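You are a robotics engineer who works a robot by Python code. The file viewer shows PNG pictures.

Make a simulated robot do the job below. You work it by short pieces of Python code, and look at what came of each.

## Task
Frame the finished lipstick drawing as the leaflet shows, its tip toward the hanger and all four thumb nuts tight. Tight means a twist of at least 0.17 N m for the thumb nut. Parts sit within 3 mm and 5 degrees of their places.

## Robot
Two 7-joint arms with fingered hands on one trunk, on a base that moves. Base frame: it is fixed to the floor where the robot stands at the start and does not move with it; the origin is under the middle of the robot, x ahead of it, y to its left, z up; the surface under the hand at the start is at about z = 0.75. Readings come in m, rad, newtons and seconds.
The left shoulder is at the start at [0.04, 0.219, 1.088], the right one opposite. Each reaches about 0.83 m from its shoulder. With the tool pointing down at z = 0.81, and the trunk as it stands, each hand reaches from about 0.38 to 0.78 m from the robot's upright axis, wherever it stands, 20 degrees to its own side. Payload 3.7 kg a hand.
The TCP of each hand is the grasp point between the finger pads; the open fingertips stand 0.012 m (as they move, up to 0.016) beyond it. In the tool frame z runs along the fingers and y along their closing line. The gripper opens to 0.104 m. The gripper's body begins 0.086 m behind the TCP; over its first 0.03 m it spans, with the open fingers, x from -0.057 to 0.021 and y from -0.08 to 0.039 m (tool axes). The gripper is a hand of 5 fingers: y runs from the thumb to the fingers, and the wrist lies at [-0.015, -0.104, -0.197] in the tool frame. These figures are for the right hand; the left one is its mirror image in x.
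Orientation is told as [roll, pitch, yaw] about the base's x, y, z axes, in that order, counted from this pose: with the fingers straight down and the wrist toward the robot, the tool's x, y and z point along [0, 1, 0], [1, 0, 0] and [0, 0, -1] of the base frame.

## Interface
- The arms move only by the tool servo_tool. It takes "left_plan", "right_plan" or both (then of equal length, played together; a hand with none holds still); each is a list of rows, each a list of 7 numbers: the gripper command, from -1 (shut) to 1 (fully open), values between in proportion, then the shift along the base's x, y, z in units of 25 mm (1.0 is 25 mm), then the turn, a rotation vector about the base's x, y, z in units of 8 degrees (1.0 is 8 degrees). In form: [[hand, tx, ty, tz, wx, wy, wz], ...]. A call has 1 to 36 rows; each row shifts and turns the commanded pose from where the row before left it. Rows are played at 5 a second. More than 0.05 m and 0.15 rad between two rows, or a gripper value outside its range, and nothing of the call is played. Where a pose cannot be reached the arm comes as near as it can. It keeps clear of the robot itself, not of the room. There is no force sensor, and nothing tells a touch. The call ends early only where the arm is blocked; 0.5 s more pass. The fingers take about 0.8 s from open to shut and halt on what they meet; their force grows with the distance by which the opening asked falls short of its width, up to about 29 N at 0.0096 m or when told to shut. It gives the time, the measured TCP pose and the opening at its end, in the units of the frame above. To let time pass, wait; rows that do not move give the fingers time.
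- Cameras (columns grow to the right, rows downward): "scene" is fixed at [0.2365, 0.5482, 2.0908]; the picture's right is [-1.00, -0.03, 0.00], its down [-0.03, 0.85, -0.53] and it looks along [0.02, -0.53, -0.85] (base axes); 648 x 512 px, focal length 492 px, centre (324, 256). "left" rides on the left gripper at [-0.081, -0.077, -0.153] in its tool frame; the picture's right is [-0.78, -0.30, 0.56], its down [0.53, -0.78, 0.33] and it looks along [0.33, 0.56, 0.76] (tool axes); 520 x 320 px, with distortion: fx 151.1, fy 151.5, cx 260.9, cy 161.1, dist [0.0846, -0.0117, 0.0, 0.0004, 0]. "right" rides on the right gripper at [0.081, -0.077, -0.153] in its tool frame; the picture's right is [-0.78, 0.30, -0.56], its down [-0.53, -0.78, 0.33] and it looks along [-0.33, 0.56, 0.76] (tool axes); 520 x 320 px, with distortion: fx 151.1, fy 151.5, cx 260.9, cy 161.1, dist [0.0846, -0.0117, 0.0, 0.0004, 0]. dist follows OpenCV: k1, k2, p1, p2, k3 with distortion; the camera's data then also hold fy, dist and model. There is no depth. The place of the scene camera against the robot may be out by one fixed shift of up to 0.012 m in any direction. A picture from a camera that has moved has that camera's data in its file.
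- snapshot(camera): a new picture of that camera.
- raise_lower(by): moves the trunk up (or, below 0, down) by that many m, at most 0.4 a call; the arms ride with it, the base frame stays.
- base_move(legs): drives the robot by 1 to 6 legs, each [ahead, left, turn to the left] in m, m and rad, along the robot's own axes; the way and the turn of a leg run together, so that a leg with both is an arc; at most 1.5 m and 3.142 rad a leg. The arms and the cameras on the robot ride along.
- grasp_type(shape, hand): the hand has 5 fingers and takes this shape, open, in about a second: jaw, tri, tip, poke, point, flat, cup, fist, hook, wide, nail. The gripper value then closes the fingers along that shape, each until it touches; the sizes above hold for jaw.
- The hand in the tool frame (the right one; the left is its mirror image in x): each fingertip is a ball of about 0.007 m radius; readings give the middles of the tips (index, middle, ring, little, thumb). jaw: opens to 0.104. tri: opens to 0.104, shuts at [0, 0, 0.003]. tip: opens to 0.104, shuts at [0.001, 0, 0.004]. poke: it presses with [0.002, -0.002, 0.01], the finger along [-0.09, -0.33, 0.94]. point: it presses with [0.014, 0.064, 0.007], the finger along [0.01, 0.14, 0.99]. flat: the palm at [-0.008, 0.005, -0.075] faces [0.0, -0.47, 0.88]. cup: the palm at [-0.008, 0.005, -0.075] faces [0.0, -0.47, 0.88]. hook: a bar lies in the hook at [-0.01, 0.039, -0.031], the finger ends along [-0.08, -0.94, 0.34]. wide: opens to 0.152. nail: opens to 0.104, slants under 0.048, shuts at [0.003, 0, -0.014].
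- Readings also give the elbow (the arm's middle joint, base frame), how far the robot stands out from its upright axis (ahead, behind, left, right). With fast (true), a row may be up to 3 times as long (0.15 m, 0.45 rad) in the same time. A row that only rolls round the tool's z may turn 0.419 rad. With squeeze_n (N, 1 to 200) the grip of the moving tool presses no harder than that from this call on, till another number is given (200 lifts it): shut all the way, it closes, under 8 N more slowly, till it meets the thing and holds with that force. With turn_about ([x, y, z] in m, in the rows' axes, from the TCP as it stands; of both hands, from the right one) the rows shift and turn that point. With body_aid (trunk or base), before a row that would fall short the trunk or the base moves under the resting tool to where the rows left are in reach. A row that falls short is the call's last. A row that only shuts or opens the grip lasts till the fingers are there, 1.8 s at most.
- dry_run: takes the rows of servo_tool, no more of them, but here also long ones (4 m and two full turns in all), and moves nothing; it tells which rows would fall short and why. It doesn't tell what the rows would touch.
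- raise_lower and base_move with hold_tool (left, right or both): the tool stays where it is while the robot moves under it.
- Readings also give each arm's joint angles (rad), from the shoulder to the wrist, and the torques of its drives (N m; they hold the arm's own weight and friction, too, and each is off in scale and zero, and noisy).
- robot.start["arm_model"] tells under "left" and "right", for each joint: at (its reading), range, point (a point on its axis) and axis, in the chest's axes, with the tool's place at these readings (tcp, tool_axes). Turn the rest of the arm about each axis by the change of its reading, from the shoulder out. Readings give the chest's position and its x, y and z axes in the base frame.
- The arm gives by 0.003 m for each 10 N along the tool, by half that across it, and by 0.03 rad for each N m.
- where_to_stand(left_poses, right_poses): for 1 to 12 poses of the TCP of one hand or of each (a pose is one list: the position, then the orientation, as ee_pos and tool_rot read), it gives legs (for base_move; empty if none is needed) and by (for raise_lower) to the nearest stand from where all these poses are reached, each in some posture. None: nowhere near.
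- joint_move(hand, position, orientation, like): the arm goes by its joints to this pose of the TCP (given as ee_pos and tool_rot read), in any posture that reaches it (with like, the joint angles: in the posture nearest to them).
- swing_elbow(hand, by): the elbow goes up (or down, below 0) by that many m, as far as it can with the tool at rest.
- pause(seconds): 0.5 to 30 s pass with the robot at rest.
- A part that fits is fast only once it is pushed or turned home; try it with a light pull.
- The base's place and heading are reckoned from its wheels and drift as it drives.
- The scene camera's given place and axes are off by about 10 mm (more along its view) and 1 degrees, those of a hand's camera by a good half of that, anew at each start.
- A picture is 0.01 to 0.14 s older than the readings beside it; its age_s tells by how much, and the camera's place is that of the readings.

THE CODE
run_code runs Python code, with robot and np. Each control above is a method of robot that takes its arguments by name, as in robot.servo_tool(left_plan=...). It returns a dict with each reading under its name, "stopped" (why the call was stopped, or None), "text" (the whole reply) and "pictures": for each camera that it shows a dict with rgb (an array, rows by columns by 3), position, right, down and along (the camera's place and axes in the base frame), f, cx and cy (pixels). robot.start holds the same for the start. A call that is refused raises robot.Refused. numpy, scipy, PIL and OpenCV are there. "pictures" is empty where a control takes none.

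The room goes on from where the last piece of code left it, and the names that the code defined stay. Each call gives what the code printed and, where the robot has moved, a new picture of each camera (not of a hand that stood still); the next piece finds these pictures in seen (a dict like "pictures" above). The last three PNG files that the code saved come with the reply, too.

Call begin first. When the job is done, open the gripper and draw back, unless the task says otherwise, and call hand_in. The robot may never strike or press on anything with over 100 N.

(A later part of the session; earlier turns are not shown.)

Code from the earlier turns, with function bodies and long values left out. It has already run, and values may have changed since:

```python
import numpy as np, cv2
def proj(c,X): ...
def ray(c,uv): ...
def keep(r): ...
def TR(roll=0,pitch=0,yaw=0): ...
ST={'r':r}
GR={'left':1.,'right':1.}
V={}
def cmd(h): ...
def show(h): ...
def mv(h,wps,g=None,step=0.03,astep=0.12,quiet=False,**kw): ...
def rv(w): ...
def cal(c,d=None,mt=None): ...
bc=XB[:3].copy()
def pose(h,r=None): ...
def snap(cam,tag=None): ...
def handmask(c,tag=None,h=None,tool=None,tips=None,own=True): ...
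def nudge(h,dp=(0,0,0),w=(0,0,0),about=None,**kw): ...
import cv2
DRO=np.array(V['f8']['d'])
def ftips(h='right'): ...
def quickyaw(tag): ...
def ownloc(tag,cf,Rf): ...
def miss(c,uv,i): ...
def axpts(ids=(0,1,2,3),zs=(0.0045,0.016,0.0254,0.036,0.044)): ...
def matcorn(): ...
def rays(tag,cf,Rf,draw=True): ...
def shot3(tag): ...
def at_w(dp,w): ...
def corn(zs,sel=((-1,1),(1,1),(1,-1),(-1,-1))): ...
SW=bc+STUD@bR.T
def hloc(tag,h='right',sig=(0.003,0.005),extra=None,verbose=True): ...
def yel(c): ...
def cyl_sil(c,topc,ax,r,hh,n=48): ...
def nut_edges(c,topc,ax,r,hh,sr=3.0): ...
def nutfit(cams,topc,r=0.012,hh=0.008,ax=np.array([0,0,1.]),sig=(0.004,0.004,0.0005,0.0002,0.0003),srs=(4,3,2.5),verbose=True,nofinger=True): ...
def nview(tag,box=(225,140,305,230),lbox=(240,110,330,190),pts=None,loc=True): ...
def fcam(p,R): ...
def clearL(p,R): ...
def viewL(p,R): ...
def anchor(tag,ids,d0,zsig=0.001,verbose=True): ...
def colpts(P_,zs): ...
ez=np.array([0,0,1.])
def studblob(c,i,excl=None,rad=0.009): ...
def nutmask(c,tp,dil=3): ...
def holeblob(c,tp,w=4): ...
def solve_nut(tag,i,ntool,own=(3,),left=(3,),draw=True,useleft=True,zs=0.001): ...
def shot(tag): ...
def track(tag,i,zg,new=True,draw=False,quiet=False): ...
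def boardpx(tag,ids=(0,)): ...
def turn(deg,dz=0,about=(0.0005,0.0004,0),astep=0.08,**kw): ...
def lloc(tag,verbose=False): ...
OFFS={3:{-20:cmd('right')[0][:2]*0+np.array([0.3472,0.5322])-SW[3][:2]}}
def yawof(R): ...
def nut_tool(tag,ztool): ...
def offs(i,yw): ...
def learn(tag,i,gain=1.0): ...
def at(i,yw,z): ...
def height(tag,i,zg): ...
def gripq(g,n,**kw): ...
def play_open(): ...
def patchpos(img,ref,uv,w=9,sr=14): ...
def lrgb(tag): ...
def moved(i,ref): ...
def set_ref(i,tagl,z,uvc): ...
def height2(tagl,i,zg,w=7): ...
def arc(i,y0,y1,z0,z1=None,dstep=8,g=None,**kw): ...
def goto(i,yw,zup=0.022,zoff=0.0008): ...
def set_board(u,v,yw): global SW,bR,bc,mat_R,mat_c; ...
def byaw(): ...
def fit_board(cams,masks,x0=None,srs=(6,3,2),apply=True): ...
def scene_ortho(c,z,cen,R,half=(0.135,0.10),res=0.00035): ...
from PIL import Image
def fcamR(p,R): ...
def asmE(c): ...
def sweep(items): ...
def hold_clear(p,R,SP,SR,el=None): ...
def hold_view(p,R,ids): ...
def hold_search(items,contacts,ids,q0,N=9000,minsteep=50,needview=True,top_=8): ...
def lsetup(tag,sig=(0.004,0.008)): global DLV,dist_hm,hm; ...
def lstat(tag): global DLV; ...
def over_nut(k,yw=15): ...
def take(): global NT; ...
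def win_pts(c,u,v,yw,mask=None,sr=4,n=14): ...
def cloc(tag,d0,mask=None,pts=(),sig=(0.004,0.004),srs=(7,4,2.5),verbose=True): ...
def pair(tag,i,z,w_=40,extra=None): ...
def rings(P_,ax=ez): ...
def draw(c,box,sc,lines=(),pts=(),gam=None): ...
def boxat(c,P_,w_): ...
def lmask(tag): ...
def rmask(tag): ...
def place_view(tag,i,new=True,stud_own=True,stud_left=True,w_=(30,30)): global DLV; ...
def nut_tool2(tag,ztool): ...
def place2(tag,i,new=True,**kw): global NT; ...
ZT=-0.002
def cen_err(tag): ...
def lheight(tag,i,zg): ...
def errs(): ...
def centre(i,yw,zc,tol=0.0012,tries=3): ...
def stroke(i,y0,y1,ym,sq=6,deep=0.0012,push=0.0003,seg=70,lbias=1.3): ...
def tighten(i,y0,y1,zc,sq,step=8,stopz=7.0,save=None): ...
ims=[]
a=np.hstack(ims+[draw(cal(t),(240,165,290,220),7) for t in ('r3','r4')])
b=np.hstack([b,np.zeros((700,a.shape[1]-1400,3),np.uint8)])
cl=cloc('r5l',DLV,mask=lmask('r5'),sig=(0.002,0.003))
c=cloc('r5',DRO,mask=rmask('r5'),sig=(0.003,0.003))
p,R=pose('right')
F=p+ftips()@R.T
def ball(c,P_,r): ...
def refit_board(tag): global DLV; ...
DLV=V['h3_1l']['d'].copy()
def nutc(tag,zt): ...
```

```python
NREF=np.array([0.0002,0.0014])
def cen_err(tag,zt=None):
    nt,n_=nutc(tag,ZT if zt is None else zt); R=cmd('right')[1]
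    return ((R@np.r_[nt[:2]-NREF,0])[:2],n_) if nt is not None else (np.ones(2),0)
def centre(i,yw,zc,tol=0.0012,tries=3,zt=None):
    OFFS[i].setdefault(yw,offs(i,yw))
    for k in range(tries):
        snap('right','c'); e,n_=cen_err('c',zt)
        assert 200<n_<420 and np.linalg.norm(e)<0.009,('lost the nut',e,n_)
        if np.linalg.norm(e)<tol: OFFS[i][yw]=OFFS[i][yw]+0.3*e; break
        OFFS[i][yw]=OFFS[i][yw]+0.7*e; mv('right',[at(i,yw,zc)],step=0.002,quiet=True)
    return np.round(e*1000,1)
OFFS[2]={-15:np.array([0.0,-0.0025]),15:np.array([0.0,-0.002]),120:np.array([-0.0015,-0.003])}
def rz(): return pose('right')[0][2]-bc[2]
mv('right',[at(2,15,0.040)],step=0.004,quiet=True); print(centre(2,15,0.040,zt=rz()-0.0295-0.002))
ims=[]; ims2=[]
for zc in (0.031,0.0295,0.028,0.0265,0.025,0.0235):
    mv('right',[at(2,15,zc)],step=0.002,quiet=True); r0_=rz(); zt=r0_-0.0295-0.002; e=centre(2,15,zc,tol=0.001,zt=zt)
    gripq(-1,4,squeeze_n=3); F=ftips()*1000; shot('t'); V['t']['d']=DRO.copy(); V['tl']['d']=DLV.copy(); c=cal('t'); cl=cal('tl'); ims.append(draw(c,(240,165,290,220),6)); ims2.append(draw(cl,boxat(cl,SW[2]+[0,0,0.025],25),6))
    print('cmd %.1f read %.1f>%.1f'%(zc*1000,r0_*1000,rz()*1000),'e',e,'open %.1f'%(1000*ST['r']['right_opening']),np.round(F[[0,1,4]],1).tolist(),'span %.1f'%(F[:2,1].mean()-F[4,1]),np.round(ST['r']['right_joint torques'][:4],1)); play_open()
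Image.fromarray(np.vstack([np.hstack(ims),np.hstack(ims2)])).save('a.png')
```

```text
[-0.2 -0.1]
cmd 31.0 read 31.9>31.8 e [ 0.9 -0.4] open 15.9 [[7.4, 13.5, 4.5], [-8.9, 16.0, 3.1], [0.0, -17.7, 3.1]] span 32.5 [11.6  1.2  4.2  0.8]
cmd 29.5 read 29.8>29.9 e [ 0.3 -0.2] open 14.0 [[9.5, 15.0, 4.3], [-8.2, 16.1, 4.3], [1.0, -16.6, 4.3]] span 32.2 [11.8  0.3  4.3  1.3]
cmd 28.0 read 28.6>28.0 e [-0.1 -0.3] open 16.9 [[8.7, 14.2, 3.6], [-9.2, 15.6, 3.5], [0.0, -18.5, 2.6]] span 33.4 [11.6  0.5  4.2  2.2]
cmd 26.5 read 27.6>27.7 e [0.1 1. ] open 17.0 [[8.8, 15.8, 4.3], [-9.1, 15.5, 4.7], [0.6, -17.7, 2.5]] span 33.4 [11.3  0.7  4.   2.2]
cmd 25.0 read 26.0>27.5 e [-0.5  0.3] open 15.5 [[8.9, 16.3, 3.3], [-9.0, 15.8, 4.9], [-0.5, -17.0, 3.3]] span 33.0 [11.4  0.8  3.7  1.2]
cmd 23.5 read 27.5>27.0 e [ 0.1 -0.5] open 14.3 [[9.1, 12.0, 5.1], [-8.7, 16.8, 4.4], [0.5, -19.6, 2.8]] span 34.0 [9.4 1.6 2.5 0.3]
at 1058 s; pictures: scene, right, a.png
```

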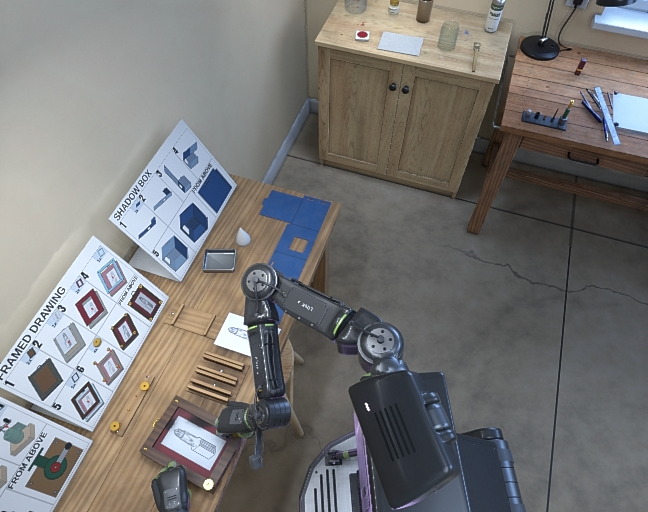

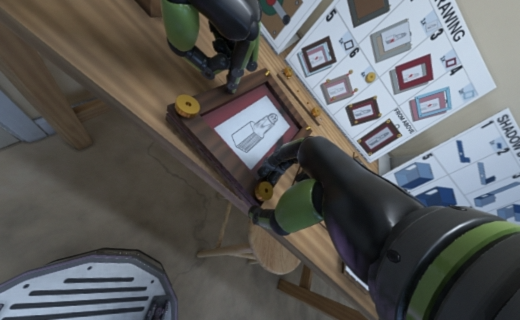

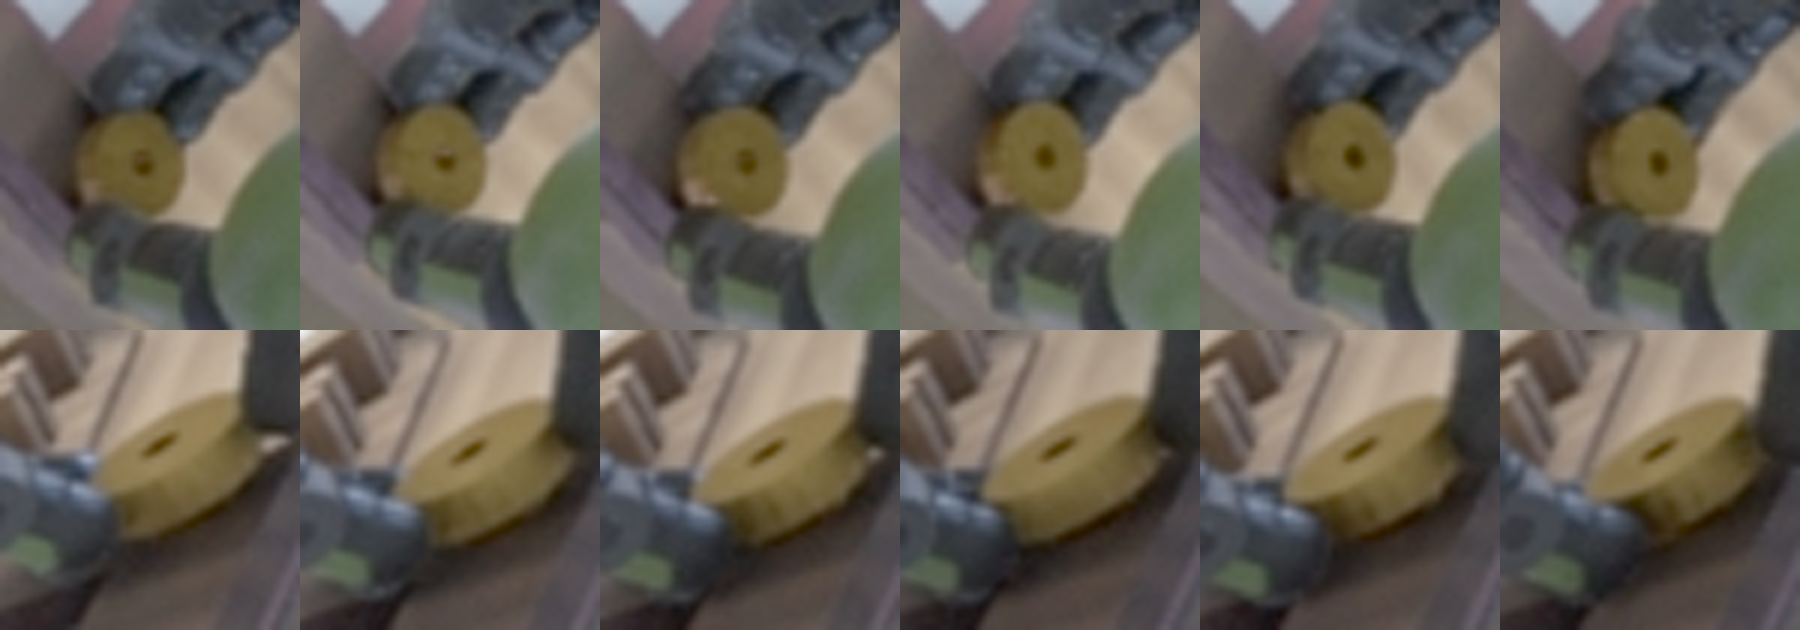

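```python
def hstate(lbl,ims=None,ims2=None,i=2):
    F=ftips()*1000; ep,ew=errs(); print(lbl,'read %.1f'%(rz()*1000),'err',np.round(ep,1),np.round(ew,2),'open %.1f'%(1000*ST['r']['right_opening']),np.round(F[[0,1,4]],1).tolist(),'span %.1f'%(F[:2,1].mean()-F[4,1]),np.round(ST['r']['right_joint torques'],1))
    if ims is not None:
        shot('t'); V['t']['d']=DRO.copy(); V['tl']['d']=DLV.copy(); c=cal('t'); cl=cal('tl'); ims.append(draw(c,(238,160,292,220),5)); ims2.append(draw(cl,boxat(cl,SW[i]+[0,0,0.028],27),5))
    return ep,ew,F[:2,1].mean()-F[4,1]
def sheet(ims,ims2,n=7):
    rows=[]
    for k in range(0,len(ims),n):
        for L_ in (ims,ims2):
            r_=L_[k:k+n]; r_=r_+[r_[0]*0]*(min(n,len(ims))-len(r_)); rows.append(np.hstack(r_))
    Image.fromarray(np.vstack(rows)).save('a.png')
mv('right',[at(2,15,0.029),at(2,15,0.0258)],step=0.002,quiet=True); print(centre(2,15,0.0258,tol=0.001,zt=-0.004))
ims=[];ims2=[]; ep0=hstate('open',ims,ims2)[0]
for sq in (3,6,9,12,16,20):
    gripq(-1,4,squeeze_n=sq); ep,ew,sp=hstate('%2d N'%sq,ims,ims2)
    if ep[2]-ep0[2]>3.5 or sp<26: break
play_open(); sheet(ims,ims2)
```

```text
[ 0.3 -0.3]
open read 27.6 err [-1.   2.2  1.8] [-0.33 -0.09  0.37] open 36.2 [[9.4, 26.0, 4.2], [-8.7, 25.9, 4.4], [0.2, -27.0, 3.4]] span 53.0 [12.2  0.4  4.8  1.1 -0.8 -0.2 -0. ]
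 3 N read 27.9 err [-0.9  2.3  2.1] [-0.33 -0.09  0.37] open 15.3 [[9.0, 14.2, 3.8], [-8.7, 16.0, 5.0], [0.2, -16.1, 3.7]] span 31.2 [11.3  0.4  3.9  1.9 -0.4 -0.2 -0.1]
 6 N read 28.0 err [-0.8  2.1  2.2] [-0.33 -0.09  0.37] open 13.0 [[9.0, 14.2, 3.8], [-8.0, 16.2, 5.1], [1.2, -16.6, 3.6]] span 31.8 [11.4  1.1  4.3  1.3 -0.4 -0.1 -0.1]
 9 N read 27.9 err [-1.1  2.6  2.1] [-0.33 -0.09  0.37] open 13.7 [[9.0, 14.2, 3.8], [-10.1, 15.5, 4.7], [1.2, -16.4, 3.2]] span 31.3 [11.2  1.6  3.5  1.3 -0.5 -0.4 -0.1]
12 N read 27.8 err [-1.1  2.3  2. ] [-0.33 -0.09  0.37] open 13.6 [[9.3, 12.7, 3.7], [-10.1, 15.5, 4.7], [1.2, -16.4, 3.2]] span 30.5 [11.8  1.1  4.1  0.9 -0.5 -0.5 -0.1]
16 N read 27.7 err [-0.9  2.6  1.9] [-0.33 -0.09  0.37] open 13.1 [[9.3, 12.7, 3.7], [-7.7, 14.6, 3.7], [1.2, -16.4, 3.2]] span 30.1 [11.6  1.5  4.1  1.5 -0.4 -0.5 -0.1]
20 N read 27.4 err [-0.3  2.8  1.6] [-0.33 -0.09  0.37] open 12.6 [[9.0, 11.4, 4.3], [-9.6, 15.5, 3.7], [1.1, -15.0, 2.7]] span 28.4 [11.6  1.8  3.6  1.1 -0.5 -0.8 -0.1]
at 1068 s; pictures: scene, a.png
```

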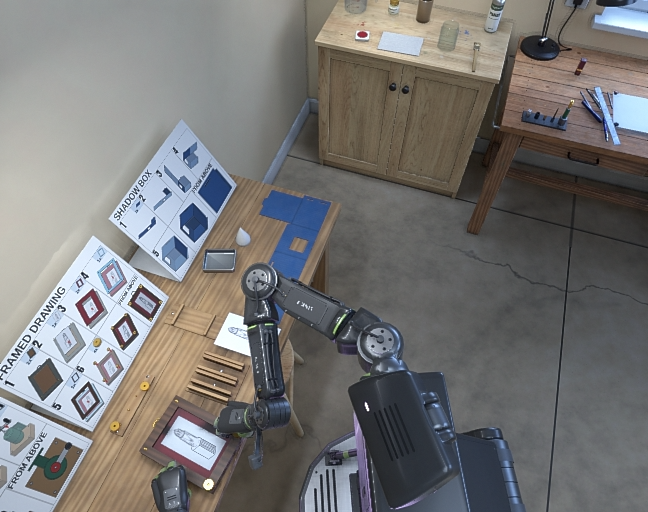

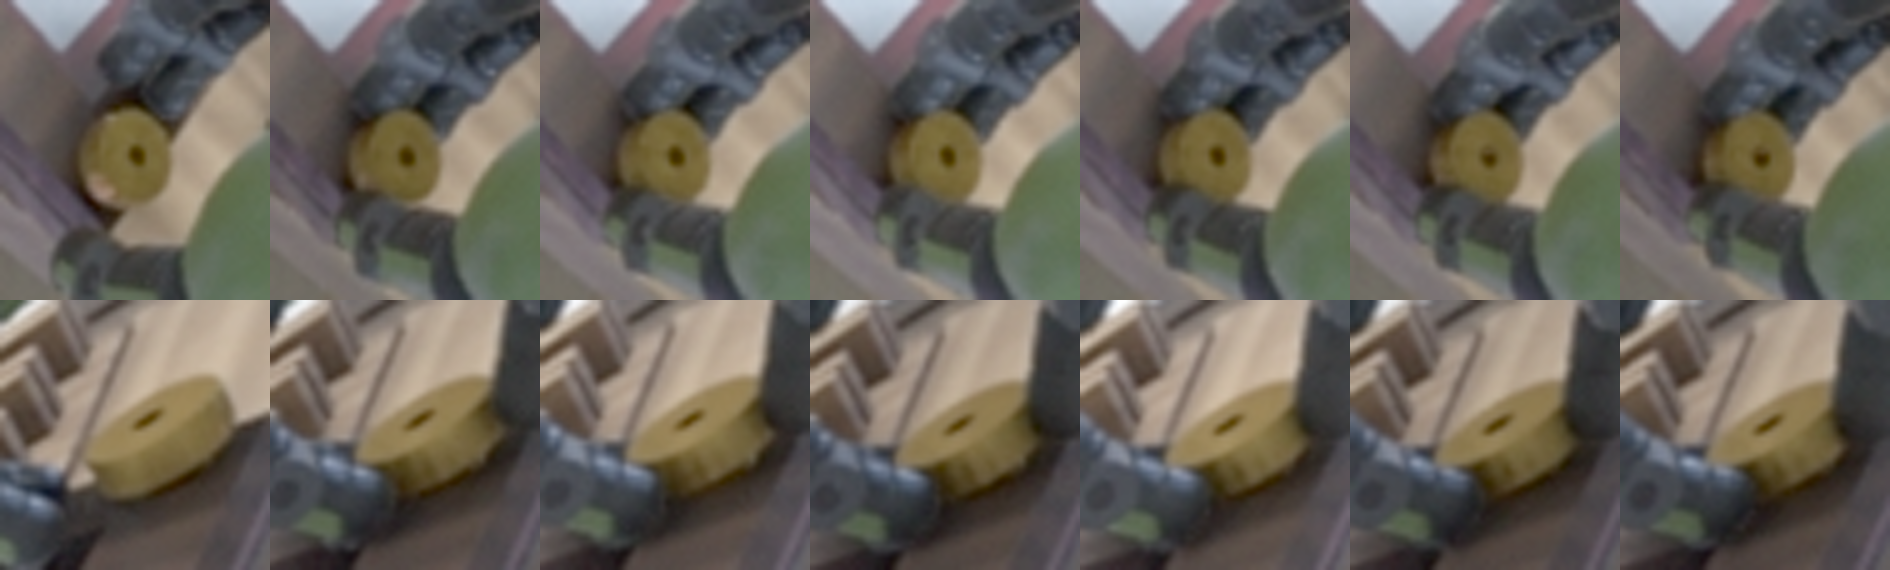

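```python
def scan(i,ys,zc,sq=3):
    ims=[];ims2=[]; out=[]
    for yw in ys:
        yc=int(round(yawof(cmd('right')[1]))); OFFS[i].setdefault(yw,offs(i,yw))
        if yc!=yw: arc(i,yc,yw,zc)
        else: mv('right',[at(i,yw,zc)],step=0.002,quiet=True)
        r0_=rz(); e=centre(i,yw,zc,tol=0.001,zt=-0.002); gripq(-1,3,squeeze_n=sq); F=ftips()*1000; snap('right','t'); nt,n_=nutc('t',-0.002); c=cal('t'); ims.append(draw(c,(238,160,292,220),5))
        ho=nut_tool('t',-0.002)[0]*1000; ce=np.array([ho[0],ho[1]-2])
        print('%4d read %.1f>%.1f'%(yw,r0_*1000,rz()*1000),'e',e,np.round(F[[0,1,4]],1).tolist(),'span %.1f'%(F[:2,1].mean()-F[4,1]),'dist',np.round(np.linalg.norm(F[[0,1,4],:2]-ce,axis=1),1)); play_open()
    while len(ims)%7: ims.append(ims[0]*0)
    Image.fromarray(np.vstack([np.hstack(ims[k:k+7]) for k in range(0,len(ims),7)])).save('a.png')
scan(2,list(range(-10,121,10)),0.0278)
```

```text
-10 read 28.5>26.9 e [ 0.1 -0.7] [[8.7, 12.4, 3.2], [-8.1, 17.1, 4.7], [-0.3, -16.6, 2.9]] span 31.4 dist [17.1 18.1 16.6]
   0 read 27.2>27.5 e [0.6 0.1] [[9.3, 14.5, 4.0], [-9.0, 17.0, 4.4], [0.0, -17.9, 2.5]] span 33.6 dist [18.8 18.6 17.7]
  10 read 27.1>27.7 e [-0.3  0.2] [[9.1, 15.0, 5.0], [-9.6, 14.5, 3.3], [0.6, -18.2, 3.4]] span 33.0 dist [19.1 18.5 16.7]
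  20 read 27.9>29.3 e [ 0.7 -0.2] [[8.9, 12.7, 5.2], [-8.1, 15.4, 3.6], [-0.6, -18.3, 3.1]] span 32.4 dist [17.3 18.6 16.6]
  30 read 28.5>28.4 e [ 0.2 -0.5] [[8.8, 13.5, 4.1], [-9.4, 14.6, 3.3], [-0.1, -17.8, 2.4]] span 31.9 dist [17.5 18.7 16.2]
  40 read 27.0>29.3 e [-0.5  0.5] [[9.1, 15.2, 3.3], [-8.9, 16.7, 3.9], [0.7, -16.7, 2.9]] span 32.6 dist [18.6 20.  15.6]
  50 read 29.7>28.7 e [ 0.3 -0.9] [[9.1, 13.1, 3.6], [-9.6, 15.4, 3.5], [0.5, -17.2, 3.2]] span 31.4 dist [17.4 18.4 16.3]
  60 read 27.9>28.4 e [0.1 0.1] [[9.2, 14.6, 4.6], [-9.2, 16.6, 4.1], [-0.4, -17.0, 1.9]] span 32.6 dist [17.4 18.  17.6]
  70 read 29.2>28.3 e [-0.   0.1] [[9.3, 15.9, 3.7], [-7.8, 16.6, 3.8], [0.0, -16.6, 3.1]] span 32.9 dist [18.5 17.5 17.1]
  80 read 28.4>28.2 e [-0.  -0.5] [[9.0, 14.6, 3.4], [-8.3, 17.4, 5.3], [0.0, -15.7, 2.8]] span 31.7 dist [17.5 17.9 16.6]
  90 read 27.0>29.8 e [ 0.1 -0.5] [[9.2, 14.3, 4.5], [-9.4, 16.4, 4.1], [0.4, -16.7, 3.0]] span 32.0 dist [17.5 18.7 16.6]
 100 read 28.4>28.7 e [ 0.1 -0.4] [[9.0, 12.7, 3.6], [-8.8, 15.9, 4.4], [0.1, -17.5, 3.5]] span 31.8 dist [16.8 18.4 16.7]
 110 read 27.1>28.9 e [0.  0.2] [[8.8, 15.1, 5.0], [-9.2, 17.3, 4.0], [0.0, -15.3, 3.1]] span 31.5 dist [17.5 19.5 15.3]
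 120 read 28.3>28.2 e [-0.3 -0.2] [[9.1, 16.6, 3.6], [-9.4, 17.1, 3.6], [0.1, -16.4, 3.0]] span 33.2 dist [18.1 19.2 17.1]
at 1135 s; pictures: scene, right, a.png
```

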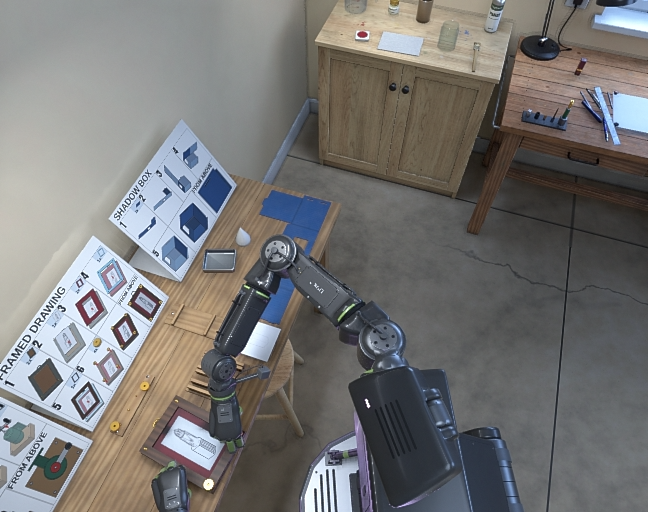

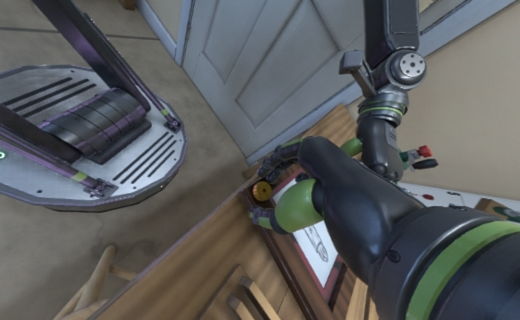

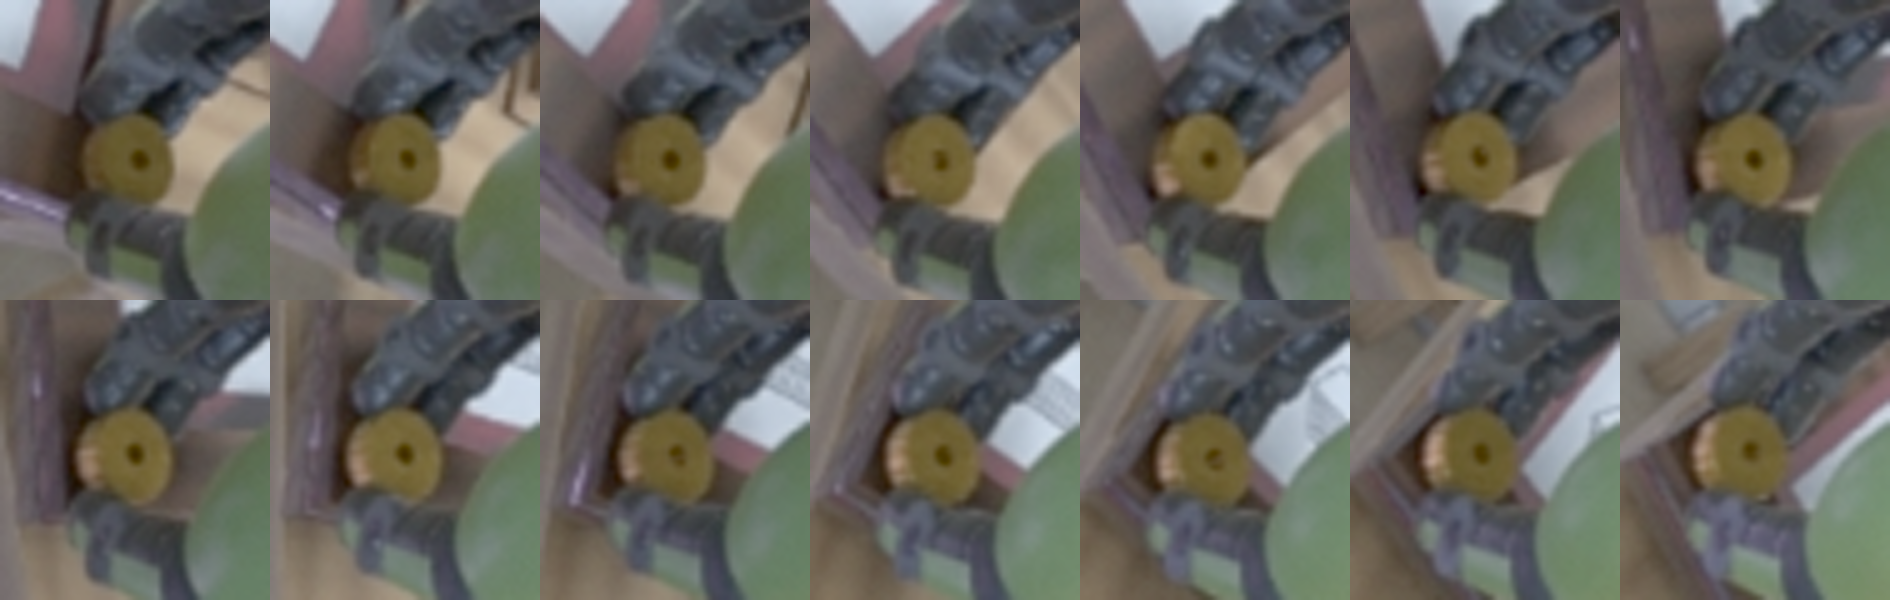

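```python
am=robot.start['arm_model']['right']; TA=np.array(am['tool_axes']); tcp_=np.array(am['tcp'])
for j in (4,5,6):
    ax=TA@np.array(am['axis'][j]); pt=TA@(np.array(am['point'][j])-tcp_); print(j+1,np.round(ax,3),np.round(pt,3),'moment arm',np.round(np.cross(-pt,ax)*-1,3))
print(TA,ST['r']['right_joint torques'])
for k in range(3): keep(robot.pause(seconds=0.5)); print(ST['r']['right_joint torques'])
y_=120
for k in range(8):
    arc(2,y_,y_-5,0.0278); y_-=5; print(y_,np.round(errs()[1],2),ST['r']['right_joint torques'],np.round(ST['r']['right_joint angles'][4:],2))
```

```text
5 [ 0.905  0.302 -0.298] [-0.195 -0.165 -0.138] moment arm [ 0.091 -0.183  0.09 ]
6 [ 0.422 -0.724  0.546] [-0.015 -0.104 -0.197] moment arm [-0.2   -0.075  0.055]
7 [-0.     0.602  0.799] [-0.015 -0.071 -0.153] moment arm [ 0.035  0.012 -0.009]
[[ 0.0004  1.      0.0016]
 [ 1.     -0.0004  0.0024]
 [ 0.0024  0.0016 -1.    ]] [12.26, 0.46, 5.45, 0.63, 0.31, 0.5, 0.04]
[12.24, 0.73, 5.62, 1.04, 0.38, 0.43, 0.01]
[11.98, 0.31, 5.46, 0.77, 0.34, 0.49, 0.02]
[12.67, 0.81, 5.73, 0.43, 0.32, 0.55, -0.04]
115 [0.36 0.04 0.24] [13.03, 0.62, 5.74, 1.0, 0.36, 0.42, 0.03] [ 1.92 -0.65 -0.83]
110 [0.34 0.25 0.43] [12.27, 1.15, 5.83, 1.09, 0.1, 0.62, -0.02] [ 1.84 -0.6  -0.69]
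105 [0.22 0.06 0.27] [12.06, 0.29, 5.28, 1.09, 0.06, 0.88, 0.01] [ 1.71 -0.54 -0.5 ]
100 [0.15 0.14 0.4 ] [11.57, 0.33, 5.04, 1.13, 0.13, 0.69, -0.03] [ 1.58 -0.5  -0.3 ]
95 [0.2  0.31 0.19] [11.46, -0.33, 4.96, 0.34, -0.1, 0.84, 0.04] [ 1.42 -0.49 -0.08]
90 [ 0.4  -0.17  0.37] [11.29, 0.58, 5.04, 1.01, -0.2, 0.62, -0.01] [ 1.24 -0.51  0.14]
85 [ 0.22 -0.13 -0.19] [11.85, 1.03, 5.32, 2.09, -0.06, 0.6, 0.03] [ 1.06 -0.54  0.37]
80 [ 0.1  -0.08 -0.06] [10.76, 0.88, 5.35, 1.31, -0.33, 0.74, -0.01] [ 0.95 -0.6   0.53]
at 1141 s; pictures: scene, right
```

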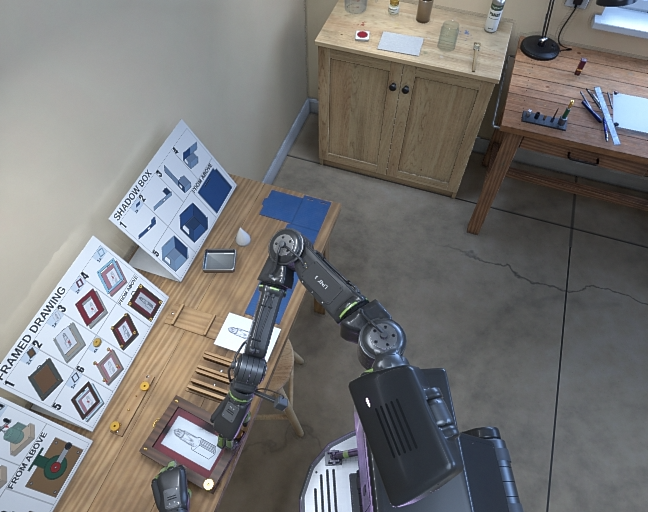

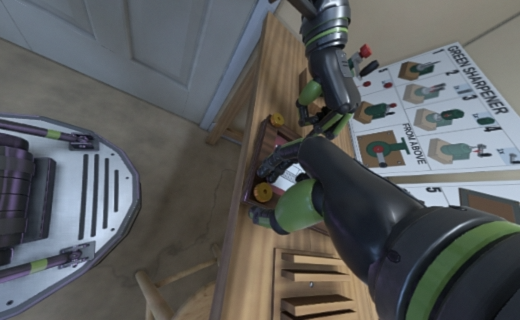

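```python
def jac_tool(q,h='right'):
    am=robot.start['arm_model'][h]; A=np.array(am['axis'],float); P3=np.array(am['point'],float); t_=np.array(am['tcp'],float); TA=np.array(am['tool_axes'],float).T
    for j in range(7):
        Q=rv(A[j]/np.linalg.norm(A[j])*(q[j]-am['at'][j])); o=P3[j].copy()
        for k in range(j+1,7): A[k]=Q@A[k]; P3[k]=o+Q@(P3[k]-o)
        t_=o+Q@(t_-o); TA=Q@TA
    return np.array([np.r_[TA.T@np.cross(A[j],t_-P3[j]),TA.T@A[j]] for j in range(7)])
TSIG=np.array([0.6,0.6,0.5,0.45,0.08,0.08,0.02])
def wrench(dt):
    """force and moment that the hand puts on the nut, tool axes (z down: +Mz is clockwise seen from above)"""
    J=jac_tool(np.array(ST['r']['right_joint angles'])); W=np.r_[J/TSIG[:,None],np.diag(1/np.array([30,30,30,0.06,0.06,5.]))]
    w=np.linalg.lstsq(W,np.r_[dt/TSIG,np.zeros(6)],rcond=None)[0]; return w,np.sqrt(np.diag(np.linalg.inv(W.T@W)))
def tq(n=1):
    L_=[np.array(ST['r']['right_joint torques'])]
    for k in range(n-1): keep(robot.pause(seconds=0.5)); L_.append(np.array(ST['r']['right_joint torques']))
    return np.mean(L_,0)
def twist(i,y0,zc,sq=20,step=3,maxdeg=36,goal=0.30,ramp=(3,8,14),ims_=True):
    yc=int(round(yawof(cmd('right')[1]))); OFFS[i].setdefault(y0,offs(i,y0))
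    if GR['right']<-0.9: play_open()
    if yc!=y0: mv('right',[at(i,yc,zc+0.002)],step=0.002,quiet=True); arc(i,yc,y0,zc+0.002)
    mv('right',[at(i,y0,zc)],step=0.002,quiet=True); e=centre(i,y0,zc,tol=0.0008,zt=-0.0035); b0=tq(2); z0=errs()[0][2]; print('open: e',e,'read %.1f'%(rz()*1000),np.round(b0,2))
    for s_ in [r_ for r_ in ramp if r_<sq]+[sq]: gripq(-1,3 if s_==ramp[0] else 2,squeeze_n=s_)
    ims=[];ims2=[]; y_=y0; o0=offs(i,y0); why='end'; log=[]
    while True:
        w,sd=wrench(tq()-b0); F=ftips()*1000; sp=F[:2,1].mean()-F[4,1]; ep,ew=errs(); log.append(w[5])
        print('%4d'%y_,'t7 %.2f'%(ST['r']['right_joint torques'][6]-b0[6]),'Mz %.2f'%w[5],'F',np.round(w[:3],1),'dz %.1f'%(ep[2]-z0),'yaw err %.2f'%ew[2],'span %.1f'%sp,np.round(F[[0,1,4]],1).tolist())
        if ims_:
            shot('t'); V['t']['d']=DRO.copy(); V['tl']['d']=DLV.copy(); c=cal('t'); cl=cal('tl'); ims.append(draw(c,(238,160,292,220),4)); ims2.append(draw(cl,boxat(cl,SW[i]+[0,0,0.028],27),4))
        if w[5]>goal and len(log)>1 and log[-2]>goal-0.08: why='goal'; break
        if ep[2]-z0>3.0 or sp<23.5: why='climb'; break
        if y0-y_>=maxdeg: break
        y_-=step; mv('right',[(np.r_[SW[i][:2]+offs(i,y_),bc[2]+zc],TR(0,0,y_))],step=0.01,astep=0.149,quiet=True)
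    t1=tq(3); play_open(); t0=tq(3); w,sd=wrench(t1-t0); print(why,'released: Mz %.3f +- %.3f'%(w[5],sd[5]),'F',np.round(w[:3],1),'dt',np.round(t1-t0,2))
    if ims_: sheet(ims,ims2,8)
    return why,w[5],max(log)
r_=twist(2,40,0.0262)
```

```text
open: e [0.1 0.4] read 26.4 [10.34  1.34  4.14  2.02 -0.64  0.26 -0.02]
  40 t7 -0.20 Mz -0.11 F [-2.7 -1.8 -0.7] dz 0.4 yaw err 0.01 span 28.8 [[8.2, 11.7, 4.3], [-9.2, 14.1, 2.6], [0.1, -15.9, 2.3]]
  37 t7 -0.06 Mz 0.04 F [-2.3 -0.7 -1. ] dz 0.5 yaw err 0.37 span 27.6 [[8.2, 11.7, 4.3], [-7.6, 14.2, 3.5], [-1.1, -14.6, 2.9]]
  34 t7 -0.00 Mz 0.08 F [-1.9 -0.9 -1. ] dz 0.9 yaw err 0.17 span 27.6 [[8.2, 11.7, 4.3], [-8.9, 14.3, 2.6], [-1.1, -14.6, 2.9]]
  31 t7 -0.11 Mz 0.04 F [-3.4 -2.3 -1.2] dz 0.5 yaw err 0.30 span 27.9 [[8.2, 11.7, 4.3], [-8.9, 14.3, 2.6], [0.7, -14.9, 1.7]]
  28 t7 -0.05 Mz 0.08 F [-2.6 -0.6  0.6] dz 0.5 yaw err 0.26 span 28.2 [[8.4, 12.3, 4.5], [-8.9, 14.3, 2.6], [0.7, -14.9, 1.7]]
  25 t7 -0.08 Mz 0.12 F [-4.1 -1.8  0.6] dz 0.5 yaw err 0.28 span 28.2 [[8.4, 12.3, 4.5], [-8.9, 14.3, 2.6], [0.7, -14.9, 1.7]]
  22 t7 -0.15 Mz 0.04 F [-4.8 -1.7 -0.1] dz 0.5 yaw err 0.53 span 28.2 [[8.4, 12.3, 4.5], [-8.9, 14.3, 2.6], [0.7, -14.9, 1.7]]
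  19 t7 -0.06 Mz 0.14 F [-4.5 -1.7 -2. ] dz 0.6 yaw err 0.44 span 28.9 [[7.9, 13.7, 3.6], [-8.9, 14.3, 2.6], [0.7, -14.9, 1.7]]
  16 t7 -0.06 Mz 0.11 F [-3.6 -3.5 -3.5] dz 0.6 yaw err 0.29 span 28.9 [[7.9, 13.7, 3.6], [-8.9, 14.3, 2.6], [0.7, -14.9, 1.7]]
  13 t7 0.03 Mz 0.18 F [-2.5 -4.3 -3.4] dz 0.7 yaw err 0.25 span 29.3 [[7.9, 13.7, 3.6], [-8.9, 14.3, 2.6], [-1.1, -15.3, 1.6]]
  10 t7 -0.00 Mz 0.13 F [-2.6 -1.1 -1.3] dz 0.7 yaw err -0.07 span 28.9 [[8.2, 12.9, 4.1], [-8.9, 14.3, 2.6], [-1.1, -15.3, 1.6]]
   7 t7 -0.03 Mz 0.07 F [-2.3 -1.2 -3. ] dz 0.6 yaw err 0.24 span 27.6 [[8.7, 11.2, 3.8], [-8.9, 14.3, 2.6], [-0.1, -14.9, 1.6]]
   4 t7 0.17 Mz 0.21 F [-0.  -1.9 -2.8] dz 0.7 yaw err 0.14 span 28.8 [[8.9, 13.5, 4.6], [-8.9, 14.3, 2.6], [-0.1, -14.9, 1.6]]
end released: Mz 0.028 +- 0.042 F [ 1.8 -2.1  0.5] dt [-0.69 -1.07 -0.21  0.87  0.23  0.54  0.06]
at 1159 s; pictures: scene, right, a.png
```

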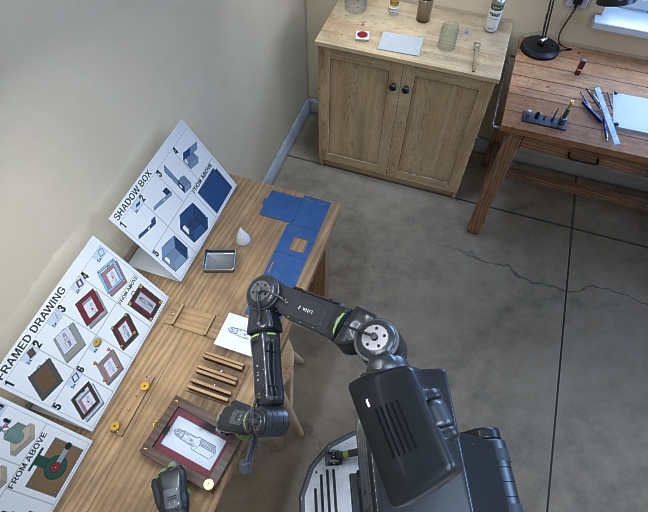

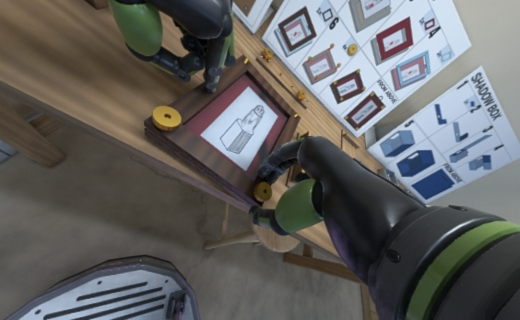

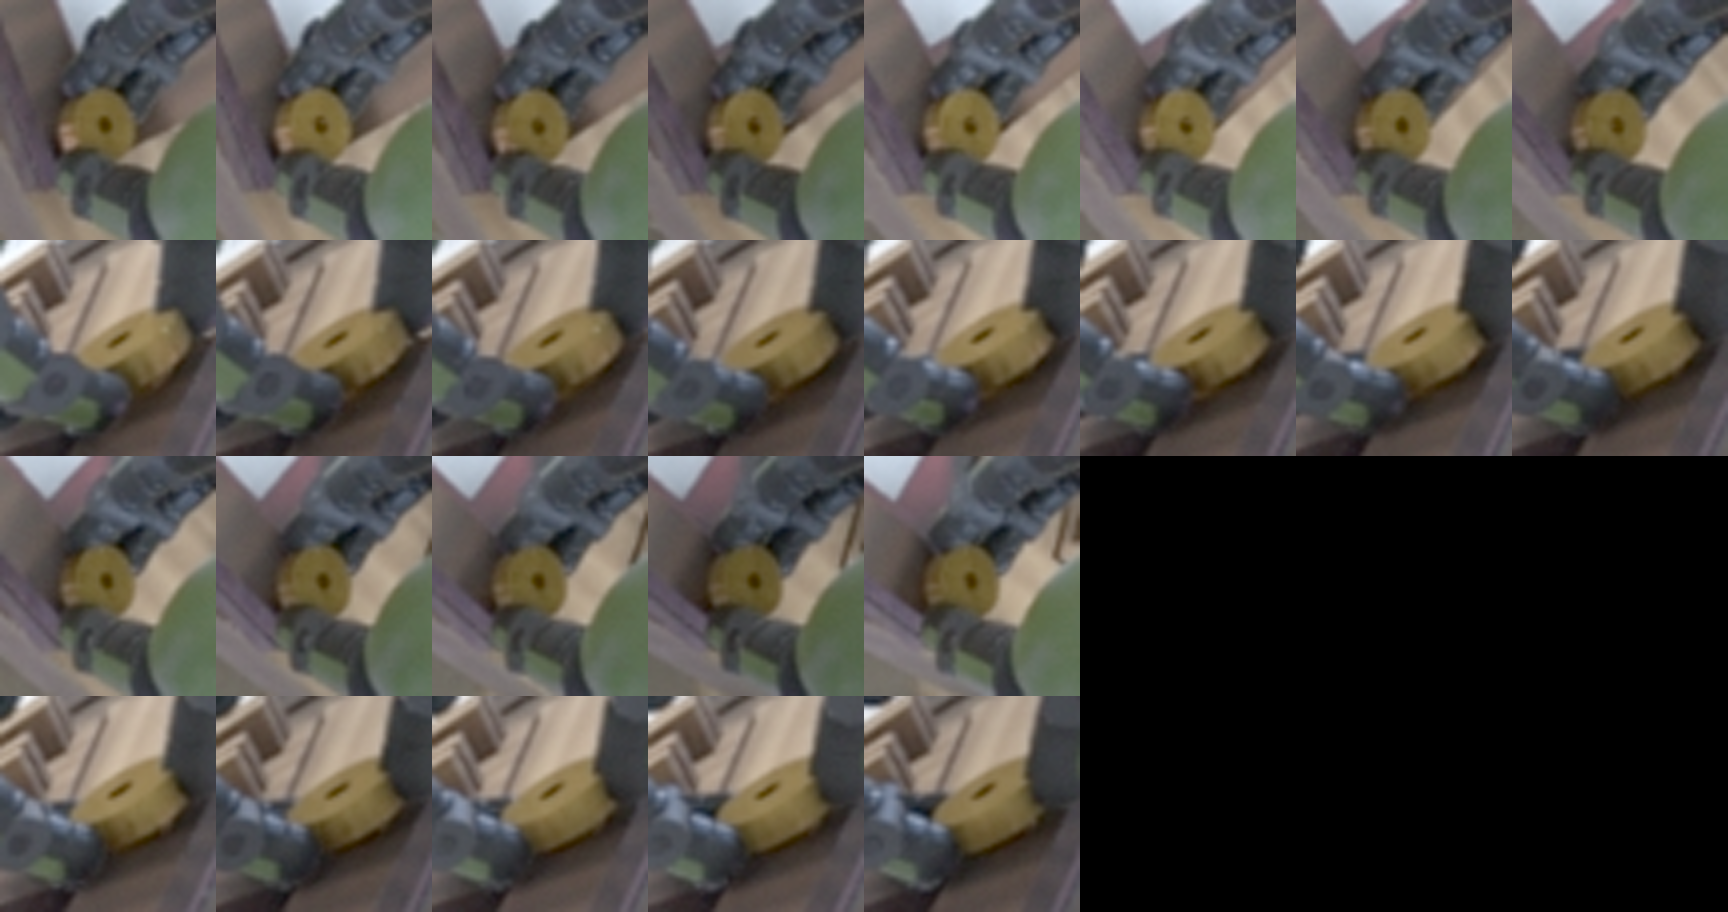

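```python
BASE=[]
def rec(): BASE.append((np.array(ST['r']['right_joint angles']),np.array(ST['r']['right_joint torques'])))
def feats(q): J=jac_tool(q); return [np.r_[J[j,2],J[j,3],J[j,4],1.] for j in range(7)]
def fit_base():
    global GM
    Fs=np.array([feats(q) for q,t in BASE]); Ts=np.array([t for q,t in BASE]); GM=[]; sd=[]
    for j in range(7):
        A=Fs[:,j]; lam=np.diag([0.01,0.05,0.05,0.02]); x=np.linalg.solve(A.T@A+lam@lam,A.T@Ts[:,j]); GM.append(x); sd.append(np.std(Ts[:,j]-A@x))
    return np.round(sd,3)
def gauge(n=1):
    q=np.array(ST['r']['right_joint angles']); dt=tq(n)-np.array([f@g for f,g in zip(feats(q),GM)]); J=jac_tool(q); sg=np.array([3,3,2,1.5,0.11,0.11,0.025])
    W=np.r_[J/sg[:,None],np.diag(1/np.array([10,10,5,0.05,0.05,5.]))]; return np.linalg.lstsq(W,np.r_[dt/sg,np.zeros(6)],rcond=None)[0]
def step_to(i,yw,zc): return mv('right',[at(i,yw,zc)],step=0.01,astep=0.149,quiet=True)
zc=0.0282; step_to(2,4,zc)
for yw in list(range(-4,-21,-8))+list(range(-12,69,8))+[60,52,60,68]: step_to(2,yw,zc); rec()
print(fit_base(),np.round(GM[4:],2)); print(np.round([gauge() for k in range(1)],2))
```

```text
[0.401 0.43  0.295 0.241 0.076 0.085 0.064] [[-1.46 -0.55  0.04 -0.08]
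 [-1.42 -0.59 -0.3   0.28]
 [ 0.    0.   -0.   -0.02]]
[[ 0.15 -0.12  0.3   0.    0.   -0.05]]
at 1171 s; pictures: scene, right
```

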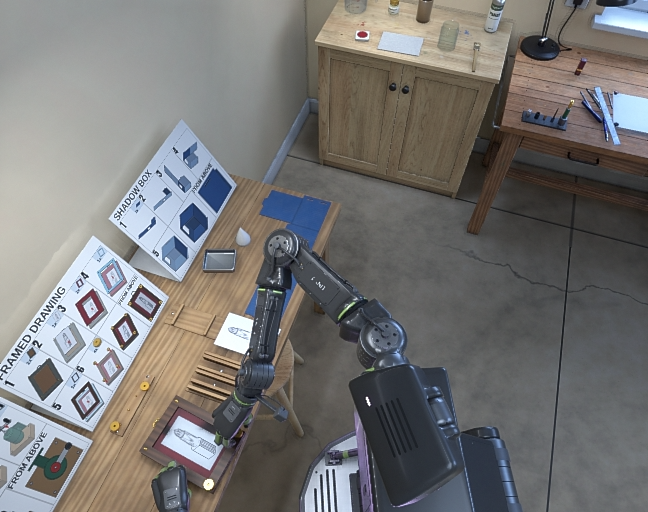

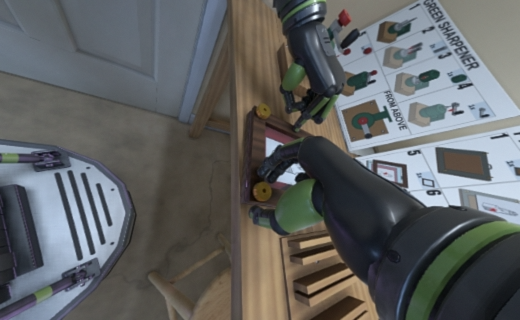

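```python
print([(round(float(q[6]),2),float(t[6])) for q,t in BASE])
def twist(i,y0,zc,sq=20,step=6,y1=-15,goal=0.33,ramp=(3,8,14),ims_=True,verbose=True):
    yc=int(round(yawof(cmd('right')[1]))); OFFS[i].setdefault(y0,offs(i,y0))
    if GR['right']<-0.9: play_open()
    if yc!=y0: step_to(i,yc,zc+0.002); arc(i,yc,y0,zc+0.002)
    mv('right',[at(i,y0,zc)],step=0.002,quiet=True); e=centre(i,y0,zc,tol=0.0008,zt=-0.0035); z0=errs()[0][2]; print('open: e',e,'read %.1f'%(rz()*1000),np.round(gauge(),2))
    for s_ in [r_ for r_ in ramp if r_<sq]+[sq]: gripq(-1,3 if s_==ramp[0] else 2,squeeze_n=s_)
    ims=[];ims2=[]; y_=y0; why='end'; log=[]
    while True:
        w=gauge(); F=ftips()*1000; sp=F[:2,1].mean()-F[4,1]; ep,ew=errs(); log.append(w[5])
        if verbose: print('%4d'%y_,'t7 %.2f'%(ST['r']['right_joint torques'][6]),'Mz %.2f'%w[5],'F',np.round(w[:3],1),'dz %.1f'%(ep[2]-z0),'yaw err %.2f'%ew[2],'span %.1f'%sp,np.round(F[[0,1,4]],1).tolist())
        if ims_:
            shot('t'); V['t']['d']=DRO.copy(); V['tl']['d']=DLV.copy(); c=cal('t'); cl=cal('tl'); ims.append(draw(c,(238,160,292,220),4)); ims2.append(draw(cl,boxat(cl,SW[i]+[0,0,0.028],27),4))
        if w[5]>goal and len(log)>1 and log[-2]>goal-0.1: why='goal'; break
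        if ep[2]-z0>3.5 or sp<23.5: why='climb'; break
        if y_-step<y1: break
        y_-=step; step_to(i,y_,zc)
    t1=tq(3); play_open(); t0=tq(3); w,sd=wrench(t1-t0); print(why,'at',y_,'released: Mz %.3f +- %.3f'%(w[5],sd[5]),'F',np.round(w[:3],1),'dt',np.round(t1-t0,2),'log',np.round(log,2))
    if ims_: sheet(ims,ims2,8)
    return why,w[5],max(log)
r_=twist(2,68,0.0262)
```

```text
[(2.1, 0.01), (2.26, -0.09), (2.4, -0.03), (2.34, 0.0), (2.22, 0.08), (2.12, -0.02), (2.0, -0.05), (1.89, 0.06), (1.76, -0.03), (1.62, -0.17), (1.49, -0.1), (1.34, -0.04), (1.18, 0.04), (1.0, -0.01), (1.19, 0.07), (1.34, 0.0), (1.17, -0.1), (0.99, -0.06)]
open: e [-0.2 -0.2] read 26.7 [-0.71  0.88 -0.13 -0.   -0.    0.07]
  68 t7 0.00 Mz 0.02 F [-0.2  1.1 -0.5] dz 0.0 yaw err -0.03 span 29.9 [[8.6, 14.9, 3.8], [-8.9, 17.1, 4.1], [0.1, -13.9, 2.8]]
  62 t7 0.08 Mz 0.21 F [-2.9  3.3  0.1] dz 0.1 yaw err 0.13 span 30.0 [[8.6, 14.9, 3.8], [-7.8, 17.3, 3.9], [0.1, -13.9, 2.8]]
  56 t7 -0.09 Mz 0.05 F [-3.9  2.4 -0.4] dz 0.1 yaw err 0.28 span 30.0 [[8.6, 14.9, 3.8], [-7.8, 17.3, 3.9], [0.1, -13.9, 2.8]]
  50 t7 0.03 Mz 0.11 F [-2.6  4.3 -0.8] dz 0.1 yaw err 0.27 span 30.1 [[8.6, 14.9, 3.8], [-8.1, 17.6, 2.8], [0.1, -13.9, 2.8]]
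  44 t7 0.03 Mz 0.07 F [-1.8  4.5 -0.6] dz 0.0 yaw err 0.31 span 30.1 [[8.6, 14.9, 3.8], [-8.1, 17.6, 2.8], [0.1, -13.9, 2.8]]
  38 t7 0.01 Mz 0.08 F [-2.4  3.9 -1.1] dz -1.3 yaw err 0.35 span 29.1 [[8.6, 14.9, 3.8], [-7.0, 17.0, 4.4], [-1.4, -13.2, 2.7]]
  32 t7 0.08 Mz 0.15 F [-1.3  1.6 -1. ] dz -0.7 yaw err 0.22 span 29.1 [[8.6, 14.9, 3.8], [-7.0, 17.0, 4.4], [-1.4, -13.2, 2.7]]
  26 t7 0.00 Mz 0.06 F [-1.8  2.9 -0.3] dz -0.6 yaw err 0.14 span 29.1 [[8.6, 14.9, 3.8], [-7.0, 17.0, 4.4], [-1.4, -13.2, 2.7]]
  20 t7 -0.08 Mz -0.03 F [-1.7  1.7 -0.4] dz -0.6 yaw err 0.01 span 29.1 [[8.6, 14.9, 3.8], [-7.0, 17.0, 4.4], [-1.4, -13.2, 2.7]]
  14 t7 0.13 Mz 0.15 F [ 0.9 -0.1 -0.5] dz -0.7 yaw err 0.34 span 29.8 [[8.6, 14.9, 3.8], [-8.7, 18.1, 3.9], [-0.7, -13.3, 3.2]]
   8 t7 0.18 Mz 0.16 F [1.7 1.3 0.4] dz 0.1 yaw err 0.27 span 28.8 [[8.6, 14.9, 3.8], [-9.2, 16.1, 4.1], [-0.7, -13.3, 3.2]]
   2 t7 0.10 Mz 0.10 F [1.5 0.6 1.8] dz 0.0 yaw err 0.25 span 28.8 [[8.6, 14.9, 3.8], [-9.2, 16.1, 4.1], [-0.7, -13.3, 3.2]]
  -4 t7 0.22 Mz 0.19 F [ 2.1  1.  -0.2] dz -0.1 yaw err 0.18 span 29.9 [[8.6, 14.9, 3.8], [-9.1, 18.3, 4.2], [-0.7, -13.3, 3.2]]
 -10 t7 0.09 Mz 0.04 F [2.1 1.1 0.4] dz -0.2 yaw err -0.12 span 29.5 [[8.6, 14.9, 3.8], [-9.5, 17.5, 4.0], [-0.7, -13.3, 3.2]]
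end at -10 released: Mz -0.006 +- 0.043 F [3.  1.3 0.3] dt [ 0.78 -0.59  0.89 -0.64 -0.61  0.34  0.11] log [ 0.02  0.21  0.05  0.11  0.07  0.08  0.15  0.06 -0.03  0.15  0.16  0.1   0.19  0.04]
at 1188 s; pictures: scene, right, a.png
```

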